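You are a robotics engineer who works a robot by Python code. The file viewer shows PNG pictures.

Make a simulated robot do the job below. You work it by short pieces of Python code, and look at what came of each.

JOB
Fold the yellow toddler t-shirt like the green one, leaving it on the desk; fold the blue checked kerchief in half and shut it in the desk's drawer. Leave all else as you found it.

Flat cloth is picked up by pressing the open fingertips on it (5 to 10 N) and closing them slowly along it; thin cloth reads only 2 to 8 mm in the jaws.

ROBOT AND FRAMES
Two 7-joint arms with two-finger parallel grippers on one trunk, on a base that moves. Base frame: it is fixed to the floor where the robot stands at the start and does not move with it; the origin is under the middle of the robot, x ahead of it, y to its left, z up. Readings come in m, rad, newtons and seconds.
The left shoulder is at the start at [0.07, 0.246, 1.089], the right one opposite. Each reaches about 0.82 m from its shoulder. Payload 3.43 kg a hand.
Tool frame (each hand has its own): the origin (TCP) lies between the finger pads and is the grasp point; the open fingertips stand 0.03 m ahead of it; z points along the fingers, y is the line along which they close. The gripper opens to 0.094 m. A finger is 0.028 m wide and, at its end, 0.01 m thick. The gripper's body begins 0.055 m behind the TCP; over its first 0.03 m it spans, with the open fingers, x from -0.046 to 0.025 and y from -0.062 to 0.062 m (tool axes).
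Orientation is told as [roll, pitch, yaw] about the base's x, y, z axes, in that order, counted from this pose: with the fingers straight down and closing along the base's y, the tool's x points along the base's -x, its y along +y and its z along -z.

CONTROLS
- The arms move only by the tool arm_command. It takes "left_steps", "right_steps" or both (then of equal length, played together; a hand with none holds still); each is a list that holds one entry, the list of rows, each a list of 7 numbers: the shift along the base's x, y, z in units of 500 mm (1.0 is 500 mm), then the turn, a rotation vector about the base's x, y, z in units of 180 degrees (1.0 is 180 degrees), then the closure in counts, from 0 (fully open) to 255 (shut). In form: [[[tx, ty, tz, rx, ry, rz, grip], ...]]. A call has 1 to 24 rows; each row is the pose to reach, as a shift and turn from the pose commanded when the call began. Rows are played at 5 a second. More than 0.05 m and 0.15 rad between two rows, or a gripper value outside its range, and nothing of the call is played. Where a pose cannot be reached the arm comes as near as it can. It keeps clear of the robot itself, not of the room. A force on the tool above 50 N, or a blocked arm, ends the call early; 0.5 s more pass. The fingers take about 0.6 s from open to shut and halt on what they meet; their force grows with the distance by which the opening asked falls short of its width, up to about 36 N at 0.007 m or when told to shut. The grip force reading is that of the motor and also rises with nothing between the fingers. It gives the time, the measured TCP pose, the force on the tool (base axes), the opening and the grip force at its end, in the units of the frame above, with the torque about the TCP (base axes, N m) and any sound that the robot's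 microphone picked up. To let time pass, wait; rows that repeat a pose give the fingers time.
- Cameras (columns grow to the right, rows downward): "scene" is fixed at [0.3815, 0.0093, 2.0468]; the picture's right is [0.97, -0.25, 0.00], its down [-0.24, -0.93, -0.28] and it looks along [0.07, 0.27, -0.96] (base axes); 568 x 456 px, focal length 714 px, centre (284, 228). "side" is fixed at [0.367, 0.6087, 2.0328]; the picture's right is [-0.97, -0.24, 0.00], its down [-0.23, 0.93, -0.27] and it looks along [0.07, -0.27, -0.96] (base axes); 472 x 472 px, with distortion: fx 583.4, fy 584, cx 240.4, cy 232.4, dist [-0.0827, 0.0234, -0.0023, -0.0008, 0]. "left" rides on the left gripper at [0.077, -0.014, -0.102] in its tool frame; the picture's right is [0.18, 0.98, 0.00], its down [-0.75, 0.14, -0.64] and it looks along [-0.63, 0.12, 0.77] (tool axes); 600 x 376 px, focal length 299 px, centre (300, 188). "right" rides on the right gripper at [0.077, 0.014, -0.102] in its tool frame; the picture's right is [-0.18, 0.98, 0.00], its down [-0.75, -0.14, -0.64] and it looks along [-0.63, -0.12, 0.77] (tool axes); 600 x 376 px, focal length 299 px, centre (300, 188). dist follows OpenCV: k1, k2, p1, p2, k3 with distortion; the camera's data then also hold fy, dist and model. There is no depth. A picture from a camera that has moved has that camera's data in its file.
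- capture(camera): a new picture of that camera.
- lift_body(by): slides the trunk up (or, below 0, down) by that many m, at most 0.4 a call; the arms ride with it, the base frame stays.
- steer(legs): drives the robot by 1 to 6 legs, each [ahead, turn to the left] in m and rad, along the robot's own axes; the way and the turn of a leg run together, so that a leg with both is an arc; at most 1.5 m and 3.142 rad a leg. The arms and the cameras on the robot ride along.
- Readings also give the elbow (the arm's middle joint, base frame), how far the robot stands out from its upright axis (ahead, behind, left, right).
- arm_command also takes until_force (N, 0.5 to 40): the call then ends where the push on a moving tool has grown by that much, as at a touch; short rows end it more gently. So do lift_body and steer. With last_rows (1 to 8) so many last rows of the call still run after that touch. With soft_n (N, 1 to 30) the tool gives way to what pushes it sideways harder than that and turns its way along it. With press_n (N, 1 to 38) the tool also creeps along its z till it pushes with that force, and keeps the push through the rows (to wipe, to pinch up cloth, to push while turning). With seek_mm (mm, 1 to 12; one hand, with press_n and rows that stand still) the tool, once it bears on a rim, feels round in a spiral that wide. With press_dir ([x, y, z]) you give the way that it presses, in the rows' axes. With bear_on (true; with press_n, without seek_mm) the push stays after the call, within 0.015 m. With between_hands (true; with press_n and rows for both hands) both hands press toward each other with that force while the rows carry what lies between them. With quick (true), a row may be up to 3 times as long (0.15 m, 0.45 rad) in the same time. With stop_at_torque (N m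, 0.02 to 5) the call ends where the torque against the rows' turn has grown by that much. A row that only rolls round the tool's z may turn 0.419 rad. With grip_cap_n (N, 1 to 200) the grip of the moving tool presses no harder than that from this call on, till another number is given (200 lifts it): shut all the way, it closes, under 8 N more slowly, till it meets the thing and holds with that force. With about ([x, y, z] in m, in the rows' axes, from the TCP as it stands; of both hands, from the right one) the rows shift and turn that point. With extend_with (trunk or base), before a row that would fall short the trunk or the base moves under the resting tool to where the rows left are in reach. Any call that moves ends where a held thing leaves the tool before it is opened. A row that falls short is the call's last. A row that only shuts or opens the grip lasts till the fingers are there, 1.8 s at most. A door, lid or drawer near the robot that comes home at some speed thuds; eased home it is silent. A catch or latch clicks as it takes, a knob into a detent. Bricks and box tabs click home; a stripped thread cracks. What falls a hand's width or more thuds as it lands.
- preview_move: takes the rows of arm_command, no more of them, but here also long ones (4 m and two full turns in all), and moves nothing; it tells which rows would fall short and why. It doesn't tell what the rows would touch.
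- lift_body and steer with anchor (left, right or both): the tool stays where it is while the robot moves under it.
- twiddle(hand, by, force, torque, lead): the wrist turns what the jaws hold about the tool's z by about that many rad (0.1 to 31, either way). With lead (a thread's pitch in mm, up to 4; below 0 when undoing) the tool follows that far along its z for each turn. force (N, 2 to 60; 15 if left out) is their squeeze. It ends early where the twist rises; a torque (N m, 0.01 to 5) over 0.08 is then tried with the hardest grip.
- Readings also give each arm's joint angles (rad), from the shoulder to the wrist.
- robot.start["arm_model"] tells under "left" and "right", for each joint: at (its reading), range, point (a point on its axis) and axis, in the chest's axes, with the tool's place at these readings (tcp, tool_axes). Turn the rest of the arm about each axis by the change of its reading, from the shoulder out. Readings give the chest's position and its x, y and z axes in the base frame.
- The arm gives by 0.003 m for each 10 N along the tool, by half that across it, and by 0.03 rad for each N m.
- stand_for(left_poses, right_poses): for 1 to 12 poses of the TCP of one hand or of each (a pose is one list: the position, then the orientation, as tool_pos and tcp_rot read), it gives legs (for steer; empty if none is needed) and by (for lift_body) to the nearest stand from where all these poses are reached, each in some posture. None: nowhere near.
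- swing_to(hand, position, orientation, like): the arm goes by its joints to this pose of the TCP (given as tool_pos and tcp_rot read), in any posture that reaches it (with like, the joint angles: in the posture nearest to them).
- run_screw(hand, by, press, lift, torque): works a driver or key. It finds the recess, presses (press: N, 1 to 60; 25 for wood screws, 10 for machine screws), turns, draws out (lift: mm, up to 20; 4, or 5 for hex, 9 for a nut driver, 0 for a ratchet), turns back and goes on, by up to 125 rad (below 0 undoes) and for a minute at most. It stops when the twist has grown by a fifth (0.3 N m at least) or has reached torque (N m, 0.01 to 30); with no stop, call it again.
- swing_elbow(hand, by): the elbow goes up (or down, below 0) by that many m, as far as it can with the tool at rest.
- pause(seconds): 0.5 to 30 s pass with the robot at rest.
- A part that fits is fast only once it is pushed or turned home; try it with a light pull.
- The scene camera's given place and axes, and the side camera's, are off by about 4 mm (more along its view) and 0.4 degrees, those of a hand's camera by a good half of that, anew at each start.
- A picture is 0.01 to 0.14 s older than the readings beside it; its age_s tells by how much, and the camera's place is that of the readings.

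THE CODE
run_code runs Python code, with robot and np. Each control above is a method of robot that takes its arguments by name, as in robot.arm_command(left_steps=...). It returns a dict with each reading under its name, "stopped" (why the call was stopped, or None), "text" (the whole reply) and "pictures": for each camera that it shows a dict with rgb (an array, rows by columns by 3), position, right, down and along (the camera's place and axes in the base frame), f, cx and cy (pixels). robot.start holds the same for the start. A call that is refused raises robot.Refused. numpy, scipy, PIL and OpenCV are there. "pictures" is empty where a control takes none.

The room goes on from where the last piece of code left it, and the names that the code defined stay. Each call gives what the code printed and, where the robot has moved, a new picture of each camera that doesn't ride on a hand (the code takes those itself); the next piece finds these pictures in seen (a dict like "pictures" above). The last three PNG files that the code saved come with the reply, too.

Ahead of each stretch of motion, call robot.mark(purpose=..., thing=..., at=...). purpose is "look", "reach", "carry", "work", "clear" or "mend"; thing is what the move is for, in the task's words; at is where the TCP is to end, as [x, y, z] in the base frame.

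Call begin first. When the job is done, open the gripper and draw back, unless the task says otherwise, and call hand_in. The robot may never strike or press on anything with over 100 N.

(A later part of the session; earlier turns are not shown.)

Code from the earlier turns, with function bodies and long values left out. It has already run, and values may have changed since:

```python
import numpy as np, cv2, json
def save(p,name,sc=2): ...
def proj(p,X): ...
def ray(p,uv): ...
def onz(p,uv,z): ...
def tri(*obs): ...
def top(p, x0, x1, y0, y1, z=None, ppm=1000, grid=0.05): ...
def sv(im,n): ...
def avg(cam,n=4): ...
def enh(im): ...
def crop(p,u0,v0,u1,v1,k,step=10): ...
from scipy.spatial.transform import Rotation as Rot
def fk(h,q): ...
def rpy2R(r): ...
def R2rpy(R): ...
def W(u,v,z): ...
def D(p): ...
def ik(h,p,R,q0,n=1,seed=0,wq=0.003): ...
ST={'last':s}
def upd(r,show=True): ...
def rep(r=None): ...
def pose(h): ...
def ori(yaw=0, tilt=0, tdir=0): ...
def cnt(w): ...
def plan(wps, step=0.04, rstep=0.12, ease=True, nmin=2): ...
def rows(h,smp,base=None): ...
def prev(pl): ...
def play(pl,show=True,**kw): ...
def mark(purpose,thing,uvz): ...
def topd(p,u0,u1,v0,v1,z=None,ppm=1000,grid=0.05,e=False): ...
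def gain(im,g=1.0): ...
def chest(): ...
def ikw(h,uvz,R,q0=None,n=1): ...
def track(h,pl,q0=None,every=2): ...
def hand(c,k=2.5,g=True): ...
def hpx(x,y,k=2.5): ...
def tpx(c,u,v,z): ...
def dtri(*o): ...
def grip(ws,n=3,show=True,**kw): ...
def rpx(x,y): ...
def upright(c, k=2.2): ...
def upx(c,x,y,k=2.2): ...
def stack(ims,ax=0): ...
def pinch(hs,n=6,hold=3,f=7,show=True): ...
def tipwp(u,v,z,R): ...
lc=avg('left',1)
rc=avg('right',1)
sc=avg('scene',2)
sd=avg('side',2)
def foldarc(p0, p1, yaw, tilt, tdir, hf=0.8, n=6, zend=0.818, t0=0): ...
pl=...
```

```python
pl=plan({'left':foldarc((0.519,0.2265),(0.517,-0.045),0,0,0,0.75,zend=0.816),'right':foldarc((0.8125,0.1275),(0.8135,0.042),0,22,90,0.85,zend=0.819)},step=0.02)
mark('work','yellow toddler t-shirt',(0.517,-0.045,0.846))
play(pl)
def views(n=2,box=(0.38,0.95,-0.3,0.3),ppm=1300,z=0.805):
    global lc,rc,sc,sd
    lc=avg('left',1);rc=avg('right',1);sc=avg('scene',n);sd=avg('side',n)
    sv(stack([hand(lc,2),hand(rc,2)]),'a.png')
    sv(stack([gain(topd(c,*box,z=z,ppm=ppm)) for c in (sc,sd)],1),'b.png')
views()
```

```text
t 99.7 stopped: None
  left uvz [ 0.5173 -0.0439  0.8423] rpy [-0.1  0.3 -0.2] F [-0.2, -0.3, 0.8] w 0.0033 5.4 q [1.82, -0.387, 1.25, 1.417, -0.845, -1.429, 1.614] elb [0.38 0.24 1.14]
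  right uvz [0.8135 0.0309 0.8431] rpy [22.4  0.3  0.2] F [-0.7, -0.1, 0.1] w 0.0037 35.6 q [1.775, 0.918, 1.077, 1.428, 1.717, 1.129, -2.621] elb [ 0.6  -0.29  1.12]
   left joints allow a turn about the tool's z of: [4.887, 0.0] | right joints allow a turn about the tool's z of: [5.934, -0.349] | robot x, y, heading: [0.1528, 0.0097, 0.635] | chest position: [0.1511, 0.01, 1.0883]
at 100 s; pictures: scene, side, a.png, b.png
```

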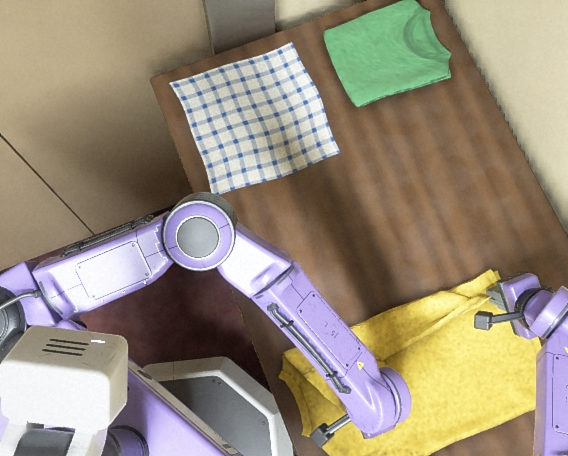

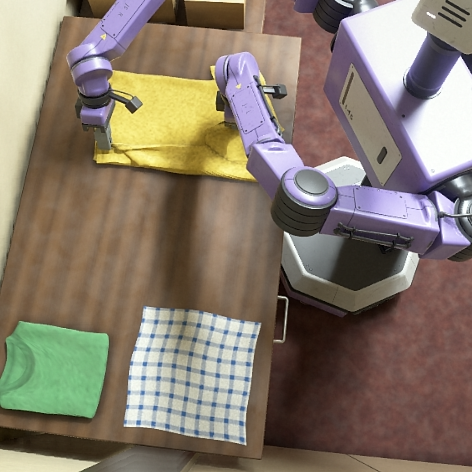

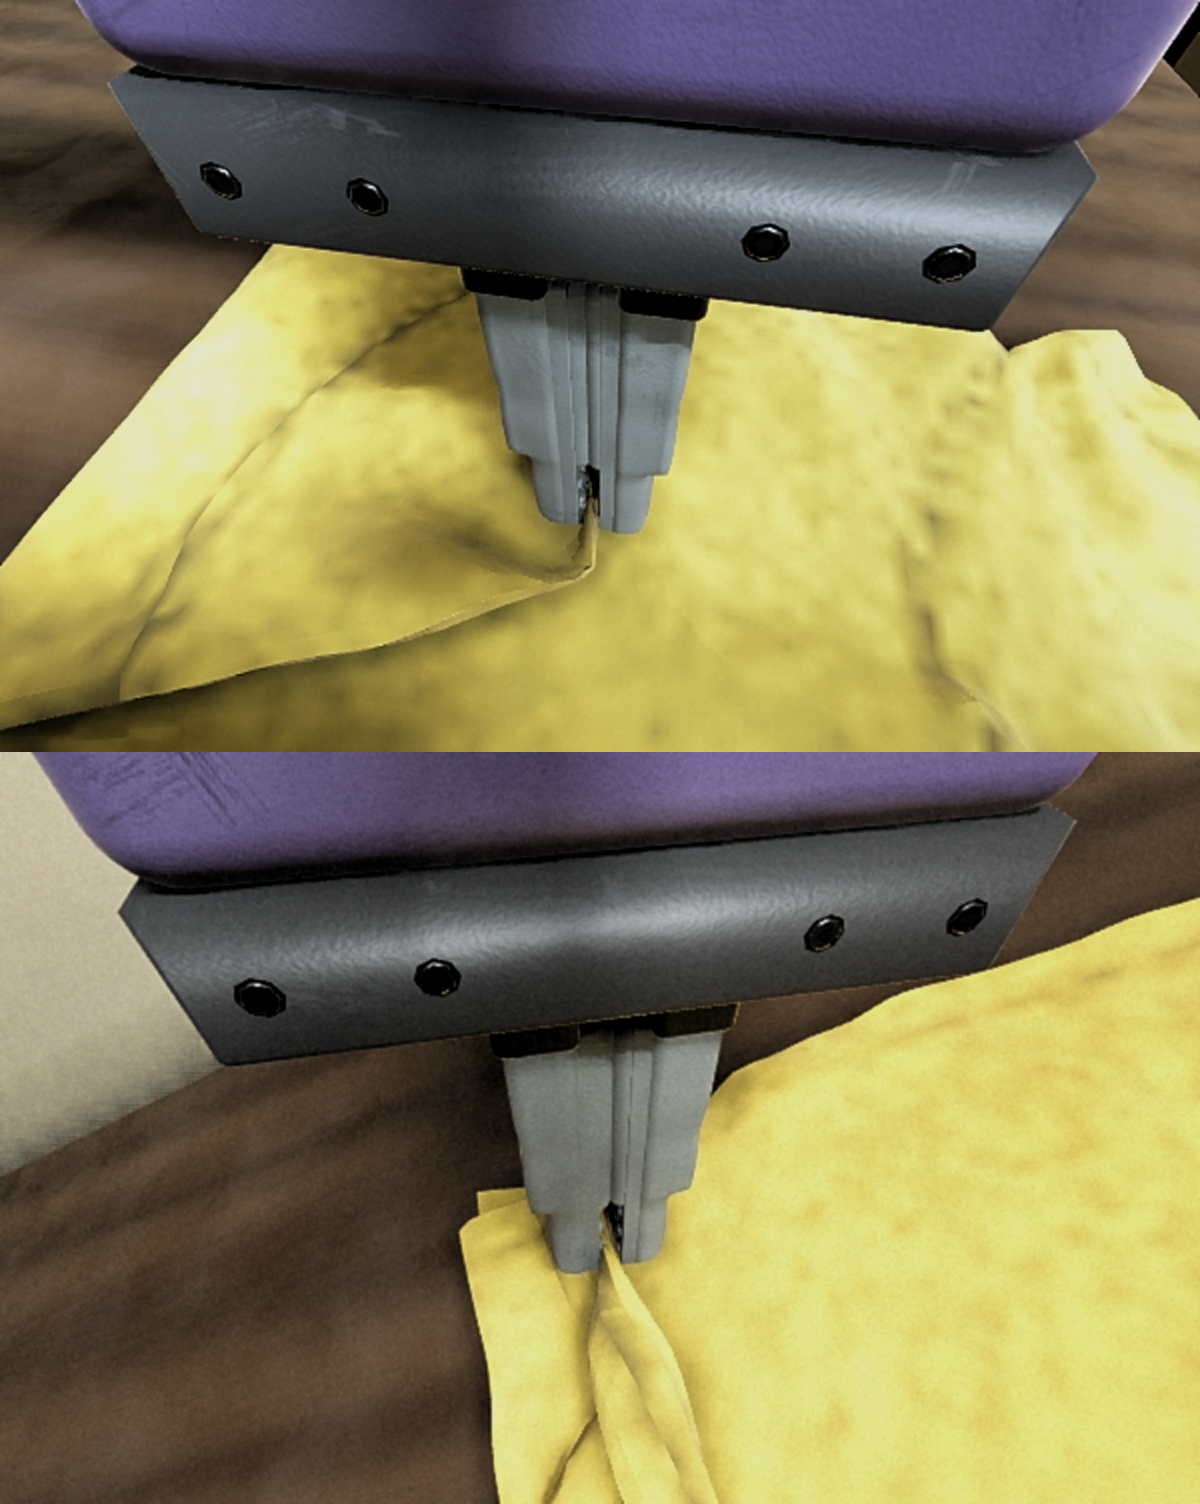

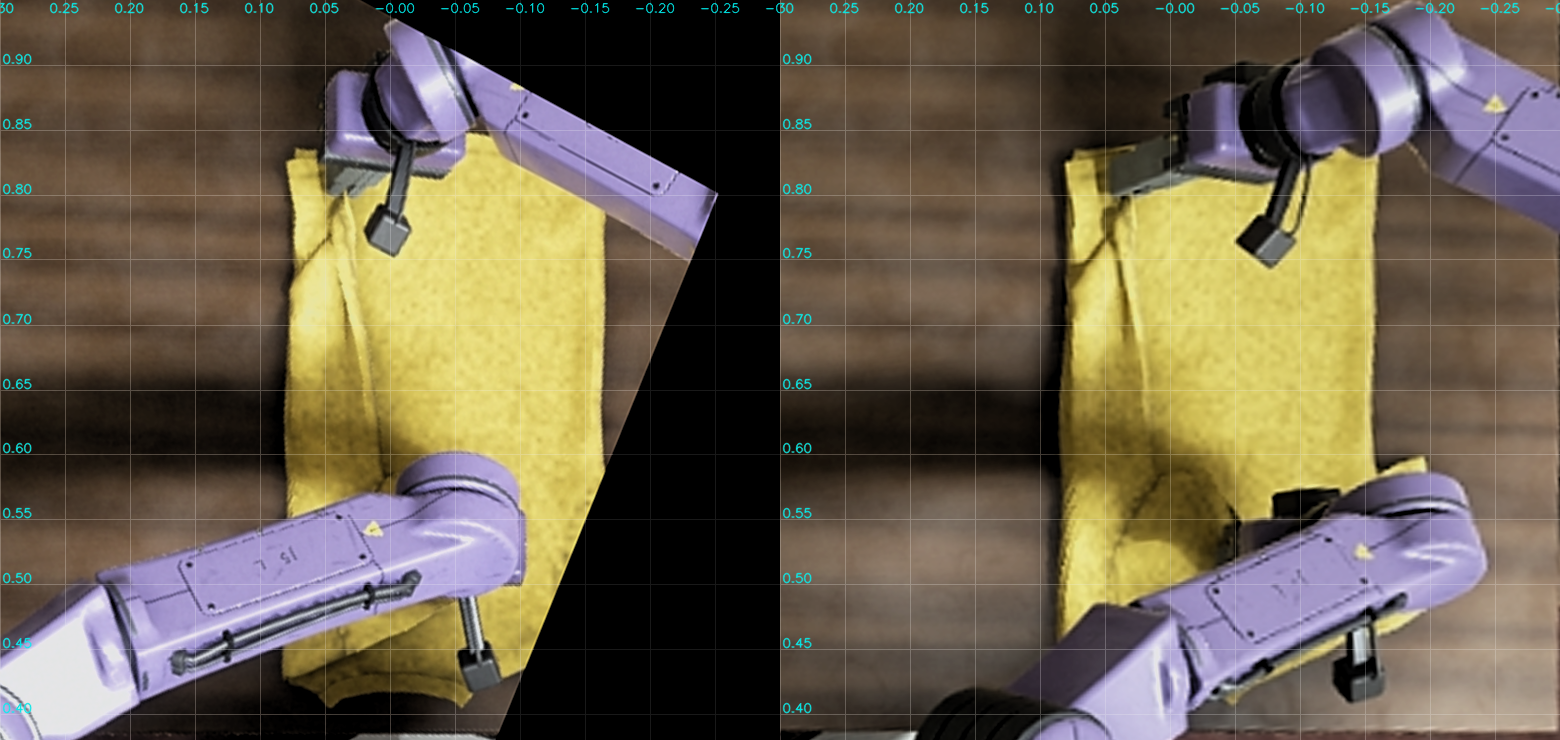

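```python
mark('clear','yellow toddler t-shirt',(0.49,0.25,0.94))
grip({'left':0.018,'right':0.016},2,show=False)
pl=plan({'left':[((0.517,-0.05,0.872),ori(0),0.03),((0.515,0.0,0.925),ori(5)),((0.49,0.25,0.94),ori(30))],
 'right':[((0.8135,0.012,0.87),ori(0,20,90),0.026),((0.77,0.0,0.925),ori(-10,10,90),0.03),((0.60,0.05,0.94),ori(-70))]},step=0.04)
print(track('left',pl['left']),track('right',pl['right'])); r=prev(pl)
if 'every row' in r['text']:
    play(pl); views()
    c,A=chest(); A2=Rot.from_euler('z',-0.92).as_matrix()@A
    for h,pts in (('right',[((0.47,-0.28,0.92),-150),((0.52,-0.235,0.832),-180),((0.52,-0.1,0.94),-180),((0.52,0.04,0.845),-180)]),('left',[((0.7,-0.15,0.92),0),((0.815,-0.153,0.832),0),((0.815,-0.05,0.845),0)])):
        q=np.array(ST['last'][h+'_joint angles'])
        for p,y in pts:
            e,q=ik(h,A2.T@(W(*p)-c),A2.T@ori(y),q); print(h,p,round(e,4),q.round(2),D(c+A2@fk(h,q)[2][3]).round(2))
```

```text
(0.0, array([ 2.06,  0.54,  1.2 ,  1.96, -0.75, -1.58,  1.79]), array([0.24, 0.46, 1.2 ])) (0.0, array([ 2.16,  0.85,  1.07,  2.1 ,  1.4 ,  1.62, -0.78]), array([ 0.59, -0.28,  1.19]))
14 rows; preview: every row is in reach
t 103.8 stopped: None
  left uvz [0.4891 0.25   0.9395] rpy [-0.1  0.2 30. ] F [0.3, -0.3, 0.2] w 0.0295 0.0 q [2.093, 0.531, 1.157, 1.963, -0.738, -1.541, 1.759] elb [0.24 0.46 1.21]
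  right uvz [0.5997 0.0504 0.9406] rpy [  0.   -0.2 -69.9] F [0.6, -0.3, 0.3] w 0.0297 0.1 q [2.169, 0.843, 1.056, 2.098, 1.407, 1.609, -0.78] elb [ 0.59 -0.28  1.2 ]
   left joints allow a turn about the tool's z of: [5.585, -2.443] | right joints allow a turn about the tool's z of: [3.84, -2.094] | robot x, y, heading: [0.1528, 0.0097, 0.635] | chest position: [0.151, 0.01, 1.089]
right (0.47, -0.28, 0.92) 0.0 [ 2.07  0.73  1.13  2.13  1.38  1.56 -0.12] [ 0.24 -0.51  1.19]
right (0.52, -0.235, 0.832) 0.0 [1.8  0.48 1.14 1.9  1.26 1.43 0.53] [ 0.31 -0.47  1.14]
right (0.52, -0.1, 0.94) 0.0 [1.94 0.15 1.38 1.79 1.41 1.64 0.65] [ 0.36 -0.39  1.19]
right (0.52, 0.04, 0.845) 0.0 [ 1.73 -0.32  1.31  1.44  1.32  1.53  0.85] [ 0.4  -0.26  1.12]
left (0.7, -0.15, 0.92) 0.0 [ 1.95  0.39  1.09  1.42 -0.7  -1.58  1.78] [0.59 0.16 1.18]
left (0.815, -0.153, 0.832) 0.0002 [ 1.62  0.15  1.12  0.68 -0.71 -1.59  1.36] [0.59 0.08 1.09]
left (0.815, -0.05, 0.845) 0.0001 [ 1.76  0.53  1.07  1.15 -0.81 -1.52  1.39] [0.6  0.2  1.12]
at 104 s; pictures: scene, side, a.png, b.png
```

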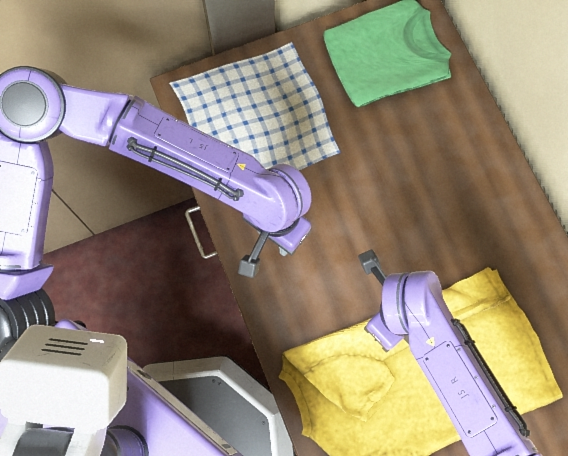

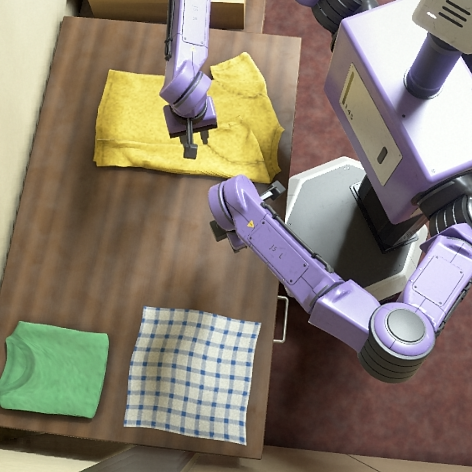

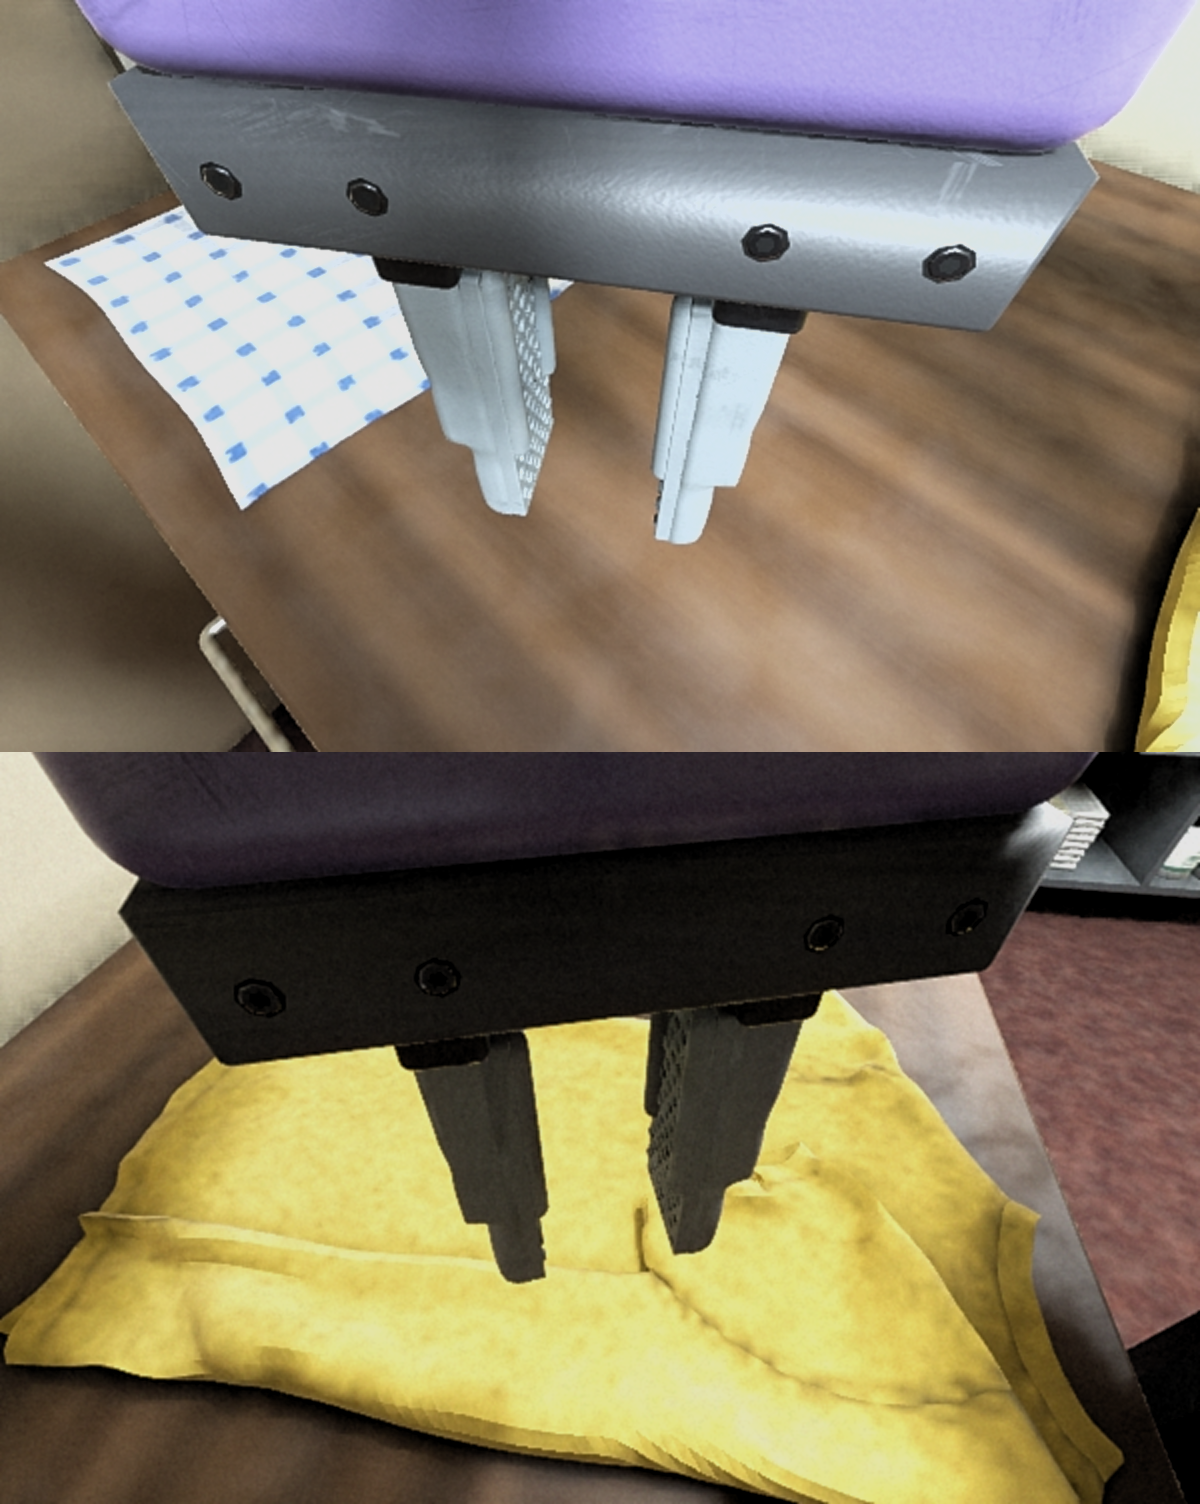

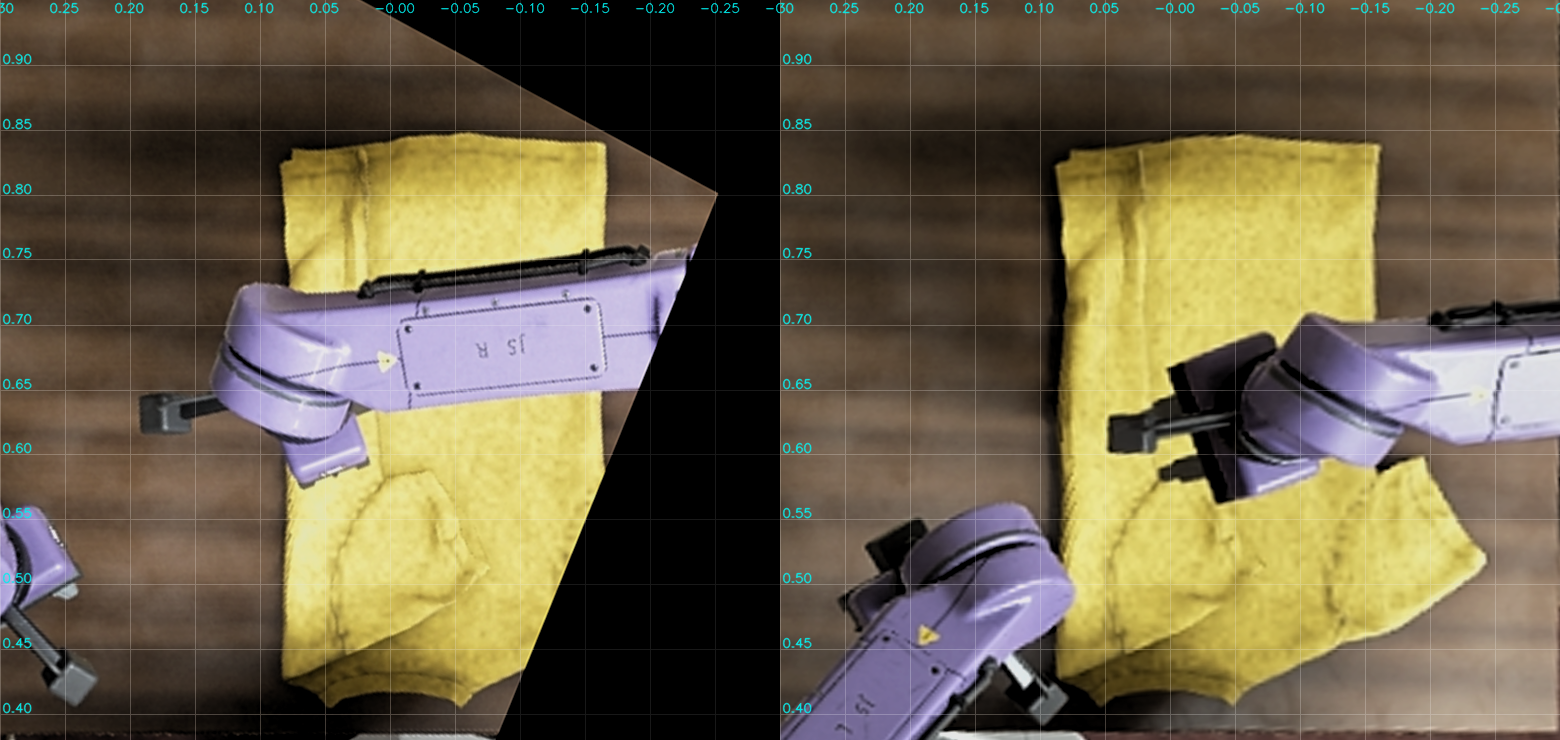

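```python
mark('reach','yellow toddler t-shirt',(0.465,-0.335,0.94))
upd(robot.steer(legs=[[0,-0.94]]))
pl=plan({'left':[((0.77,-0.146,0.90),ori(-3)),((0.815,-0.15,0.862),ori(0))],'right':[((0.51,-0.245,0.895),ori(-172)),((0.519,-0.23,0.862),ori(-180))]},step=0.035)
print(track('left',pl['left']),track('right',pl['right'])); r=prev(pl)
if 'every row' in r['text']:
    mark('reach','yellow toddler t-shirt',(0.519,-0.23,0.862))
    play(pl)
    lc=avg('left',2);rc=avg('right',2)
    sv(stack([gain(topd(lc,0.73,0.91,-0.24,-0.06,z=0.805,ppm=3800,grid=0.02)),gain(topd(rc,0.42,0.60,-0.31,-0.13,z=0.805,ppm=3800,grid=0.02))],1),'a.png')
    sv(stack([hand(lc,2),hand(rc,2)]),'b.png')
```

```text
t 106.7 stopped: None
  left uvz [ 0.5649 -0.1143  0.9397] rpy [ -0.1   0.2 -21.6] F [-0.1, -0.7, 0.3] w 0.0295 0.1 q [2.096, 0.527, 1.155, 1.962, -0.738, -1.539, 1.758] elb [0.57 0.21 1.21]
  right uvz [ 0.477  -0.324   0.9398] rpy [ 0.000e+00 -1.000e-01 -1.215e+02] F [0.1, -0.2, 0.2] w 0.0297 0.1 q [2.168, 0.841, 1.056, 2.098, 1.407, 1.606, -0.78] elb [ 0.21 -0.52  1.2 ]
   robot x, y, heading: [0.1518, 0.0096, -0.266] | chest position: [0.1513, 0.0101, 1.089]
(0.0001, array([ 1.66,  0.14,  1.13,  0.68, -0.68, -1.66,  1.38]), array([0.58, 0.09, 1.1 ])) (0.0, array([1.88, 0.51, 1.15, 1.94, 1.32, 1.46, 0.53]), array([ 0.31, -0.47,  1.16]))
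11 rows; preview: every row is in reach
t 109.5 stopped: None
  left uvz [ 0.8145 -0.15    0.8618] rpy [-0.1  0.4  0.1] F [-0.5, -0.7, 0.4] w 0.0295 0.0 q [1.669, 0.127, 1.108, 0.668, -0.646, -1.653, 1.374] elb [0.58 0.09 1.1 ]
  right uvz [ 0.5192 -0.2301  0.8616] rpy [ 1.0e-01 -2.0e-01 -1.8e+02] F [-0.7, 0.3, 0.2] w 0.0297 0.0 q [1.887, 0.501, 1.143, 1.941, 1.325, 1.457, 0.531] elb [ 0.31 -0.47  1.16]
   left joints allow a turn about the tool's z of: [4.538, -1.745] | right joints allow a turn about the tool's z of: [3.491, -3.491] | robot x, y, heading: [0.1519, 0.0096, -0.266] | chest position: [0.1512, 0.01, 1.0888]
at 109 s; pictures: scene, side, a.png, b.png
```

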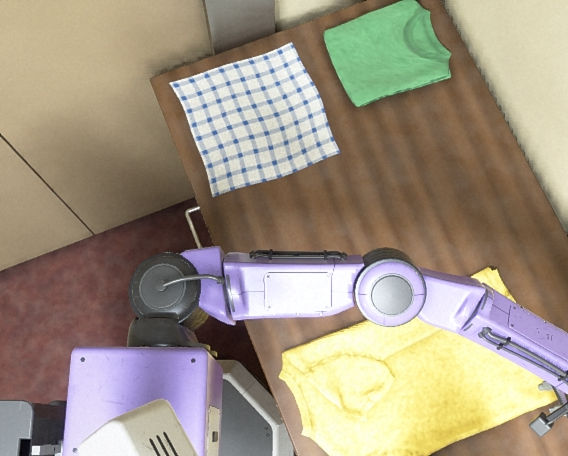

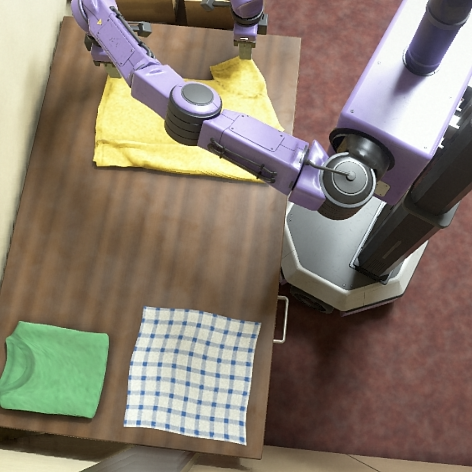

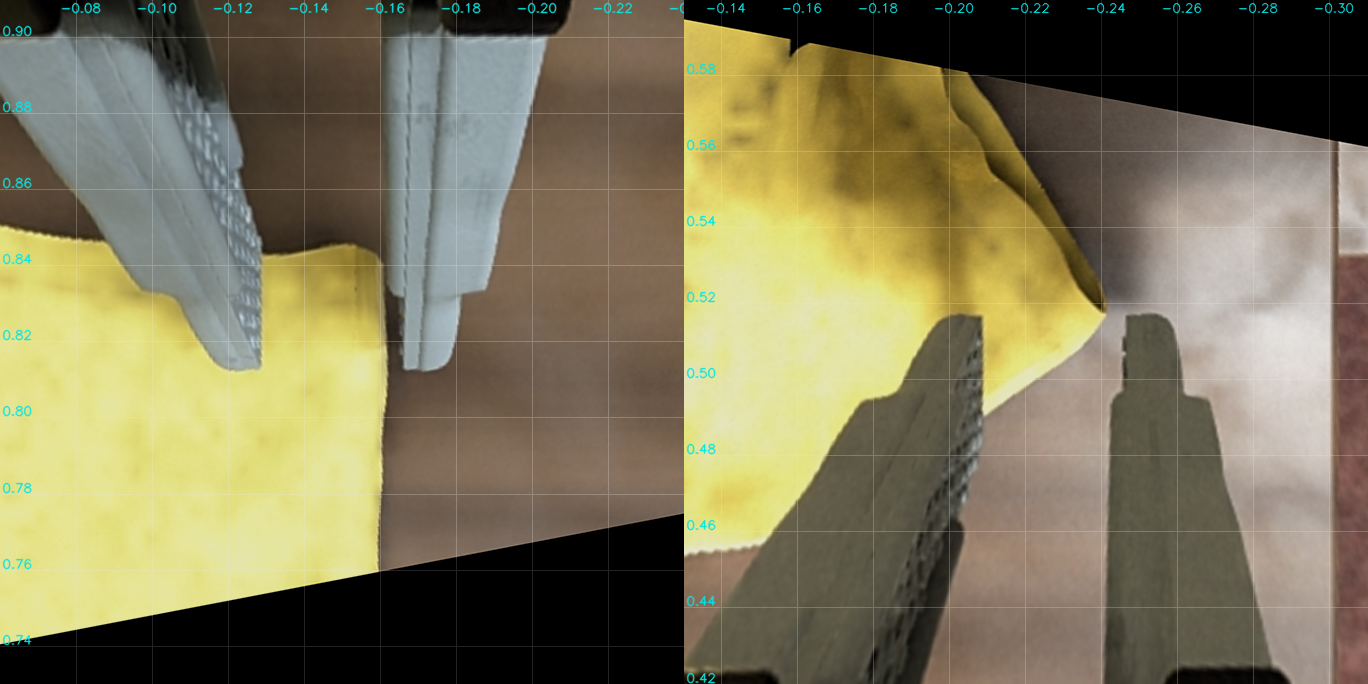

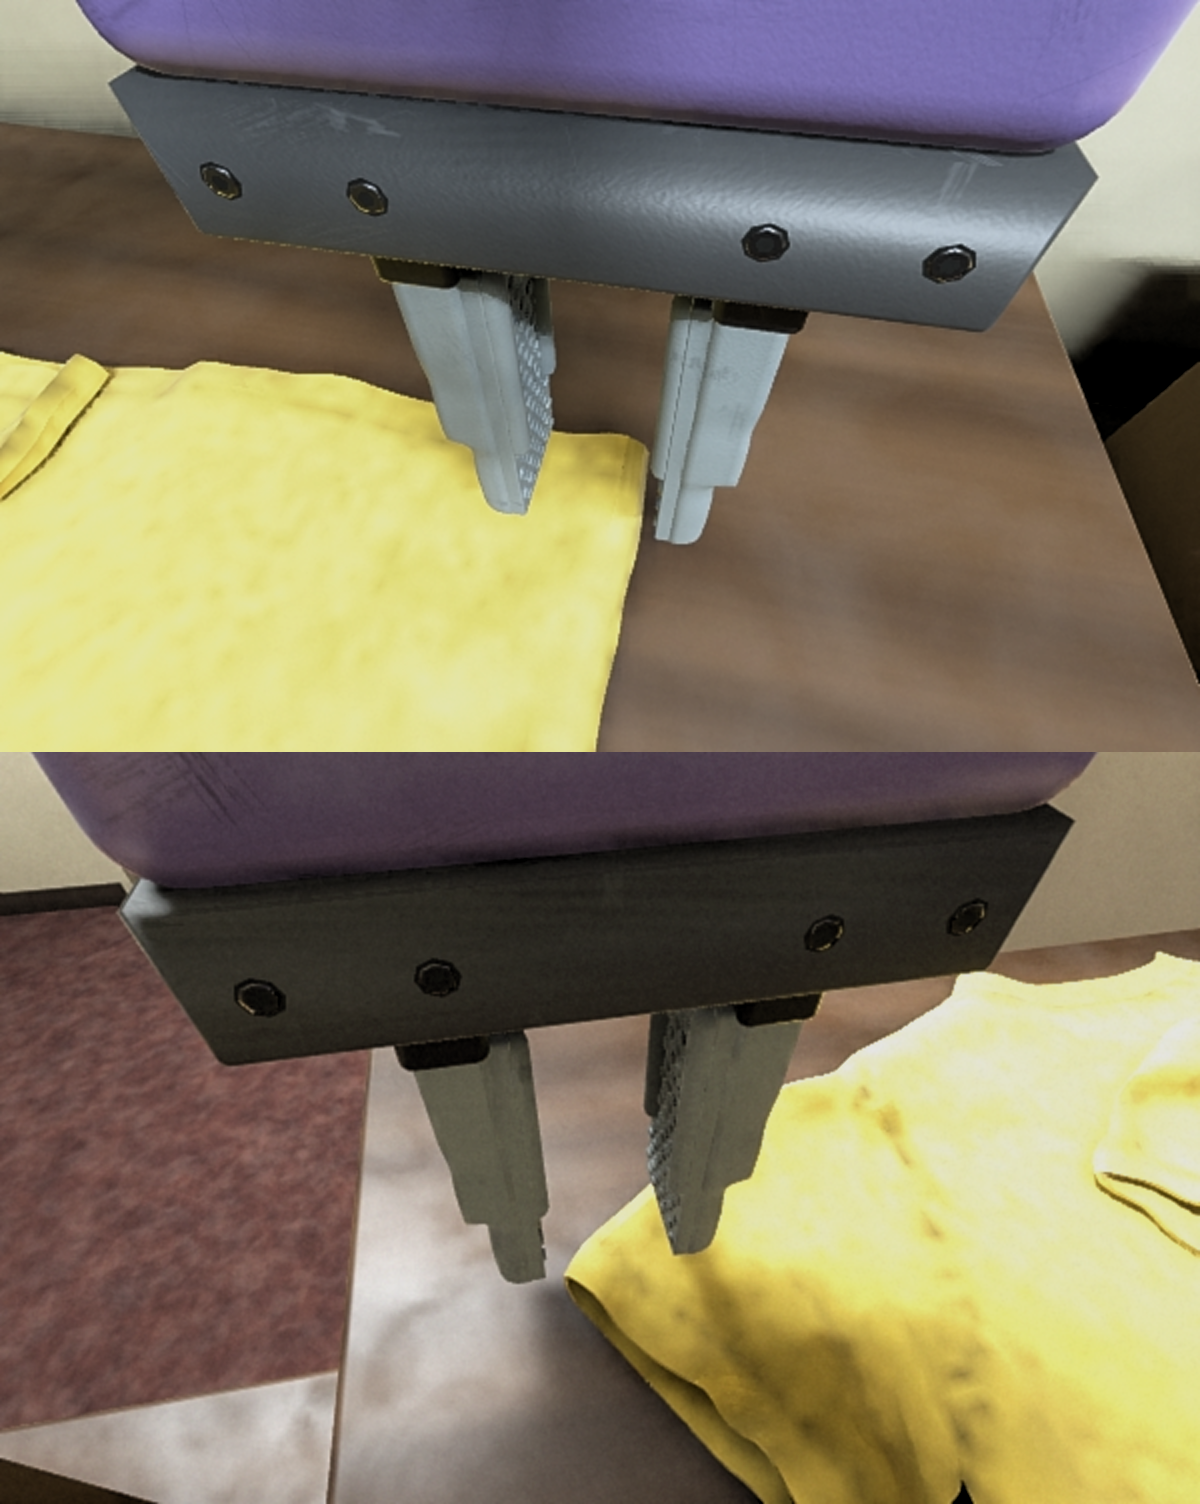

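```python
play(plan({'left':[((0.812,-0.149,0.8355),ori(0))],'right':[((0.518,-0.2265,0.8355),ori(-180))]},step=0.012),show=False)
mark('work','yellow toddler t-shirt',(0.518,-0.2265,0.832))
pinch(['left','right'],hold=4)
views()
```

```text
t 118.2 stopped: None
  left uvz [ 0.8121 -0.1479  0.8326] rpy [-0.1 -0.5 -0. ] F [-1.3, 0.3, 7.2] w 0.0043 4.4 q [1.635, 0.129, 1.068, 0.688, -0.681, -1.564, 1.346] elb [0.58 0.09 1.09]
  right uvz [ 0.5172 -0.2254  0.8326] rpy [   0.     0.4 -179.7] F [0.8, 1.8, 6.8] w 0.0036 4.0 q [1.831, 0.482, 1.117, 1.936, 1.278, 1.396, 0.581] elb [ 0.32 -0.47  1.14]
   left joints allow a turn about the tool's z of: [4.363, -1.745] | right joints allow a turn about the tool's z of: [3.491, -3.491] | robot x, y, heading: [0.1519, 0.0096, -0.266] | chest position: [0.1497, 0.0107, 1.0888]
at 118 s; pictures: scene, side, a.png, b.png
```

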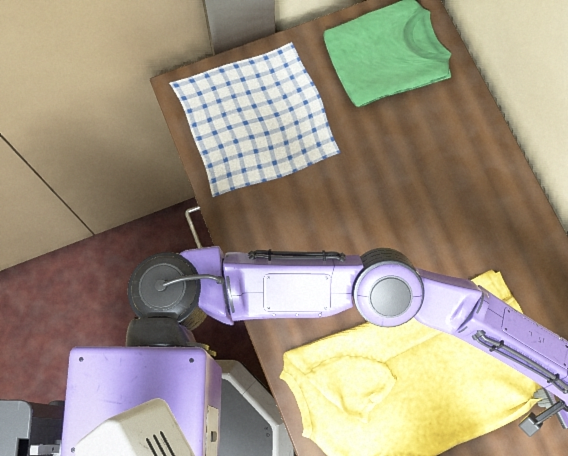

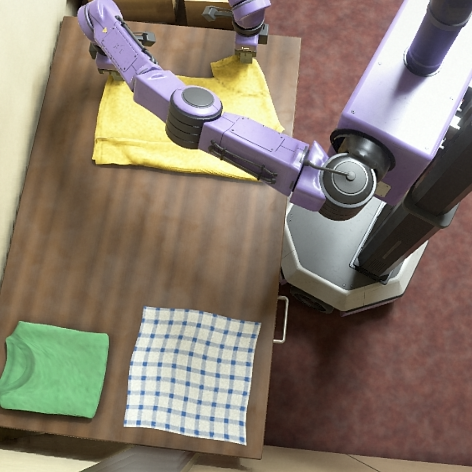

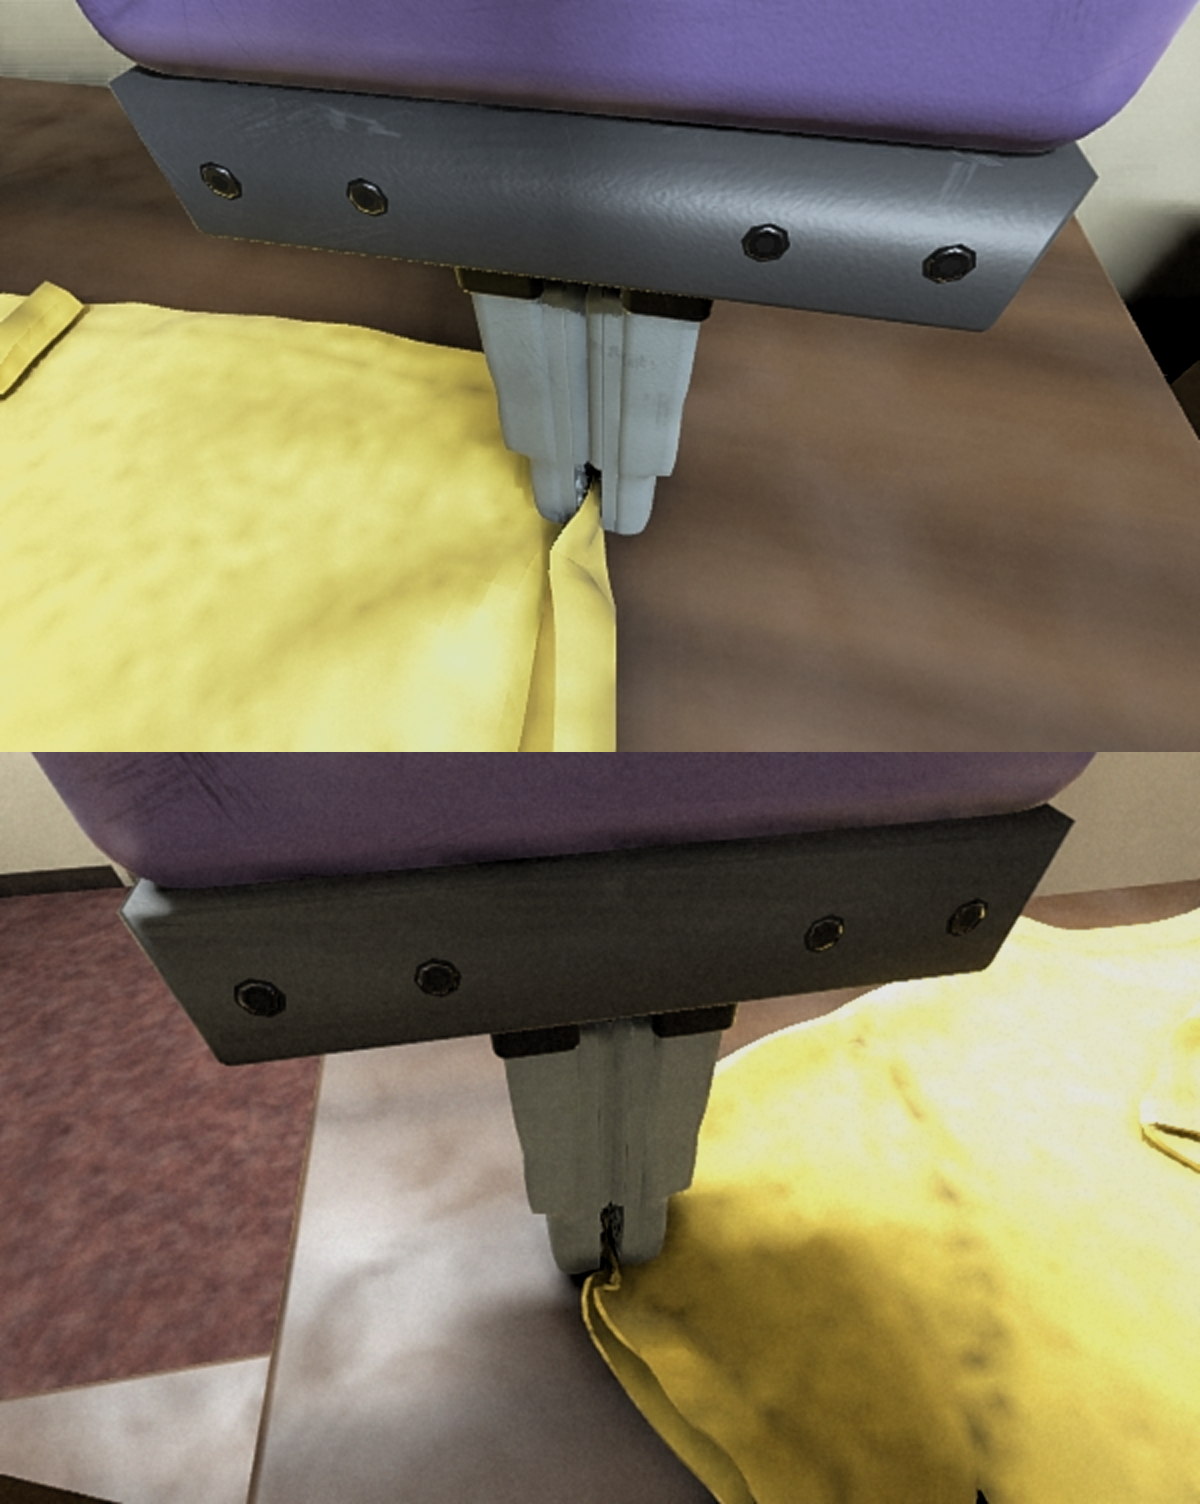

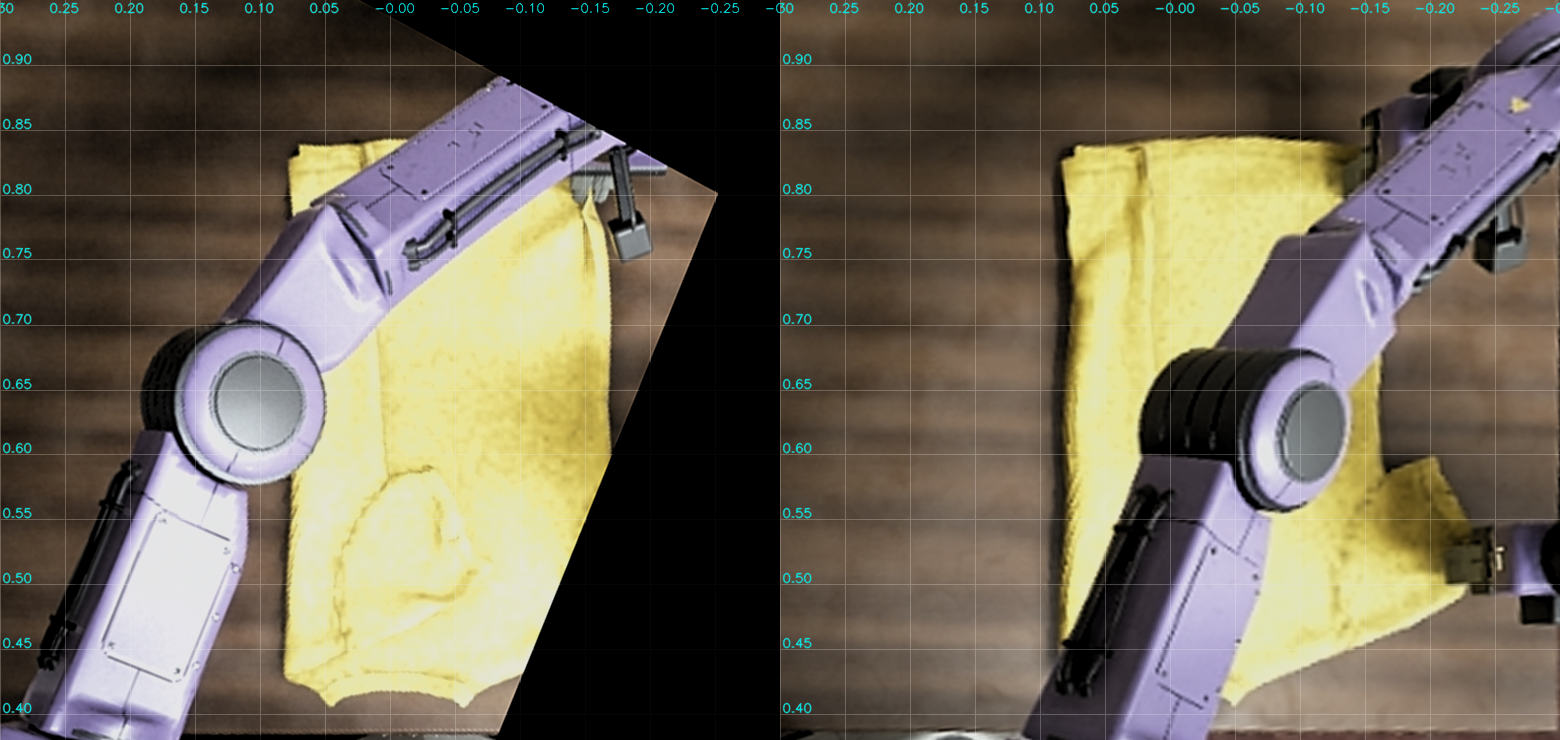

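```python
pl=plan({'right':foldarc((0.5175,-0.2255),(0.516,0.023),-180,0,0,0.78,zend=0.826),'left':foldarc((0.812,-0.148),(0.813,-0.061),0,22,-90,0.85,zend=0.821)},step=0.02)
print(track('left',pl['left']),track('right',pl['right'])); r=prev(pl)
if 'every row' in r['text']:
    mark('work','yellow toddler t-shirt',(0.516,0.023,0.853))
    play(pl); views()
```

```text
(0.0, array([ 1.71,  0.73,  1.17,  1.29, -0.78, -1.18,  1.12]), array([0.59, 0.26, 1.11])) (0.0, array([ 1.8 , -0.24,  1.29,  1.53,  1.38,  1.49,  0.87]), array([ 0.4 , -0.28,  1.14]))
20 rows; preview: every row is in reach
t 122.7 stopped: None
  left uvz [ 0.8138 -0.05    0.8451] rpy [-21.8   0.   -0. ] F [-0.5, -1.5, -1.4] w 0.0025 35.9 q [1.716, 0.728, 1.143, 1.295, -0.777, -1.168, 1.117] elb [0.59 0.26 1.11]
  right uvz [0.5167 0.0224 0.853 ] rpy [-1.000e-01 -3.000e-01  1.798e+02] F [0.4, 0.0, 0.6] w 0.0034 4.4 q [1.787, -0.239, 1.293, 1.534, 1.375, 1.492, 0.878] elb [ 0.41 -0.28  1.14]
   left joints allow a turn about the tool's z of: [4.363, -2.793] | right joints allow a turn about the tool's z of: [2.094, -3.84] | robot x, y, heading: [0.1519, 0.0096, -0.266] | chest position: [0.1515, 0.0104, 1.0888]
at 123 s; pictures: scene, side, a.png, b.png
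```

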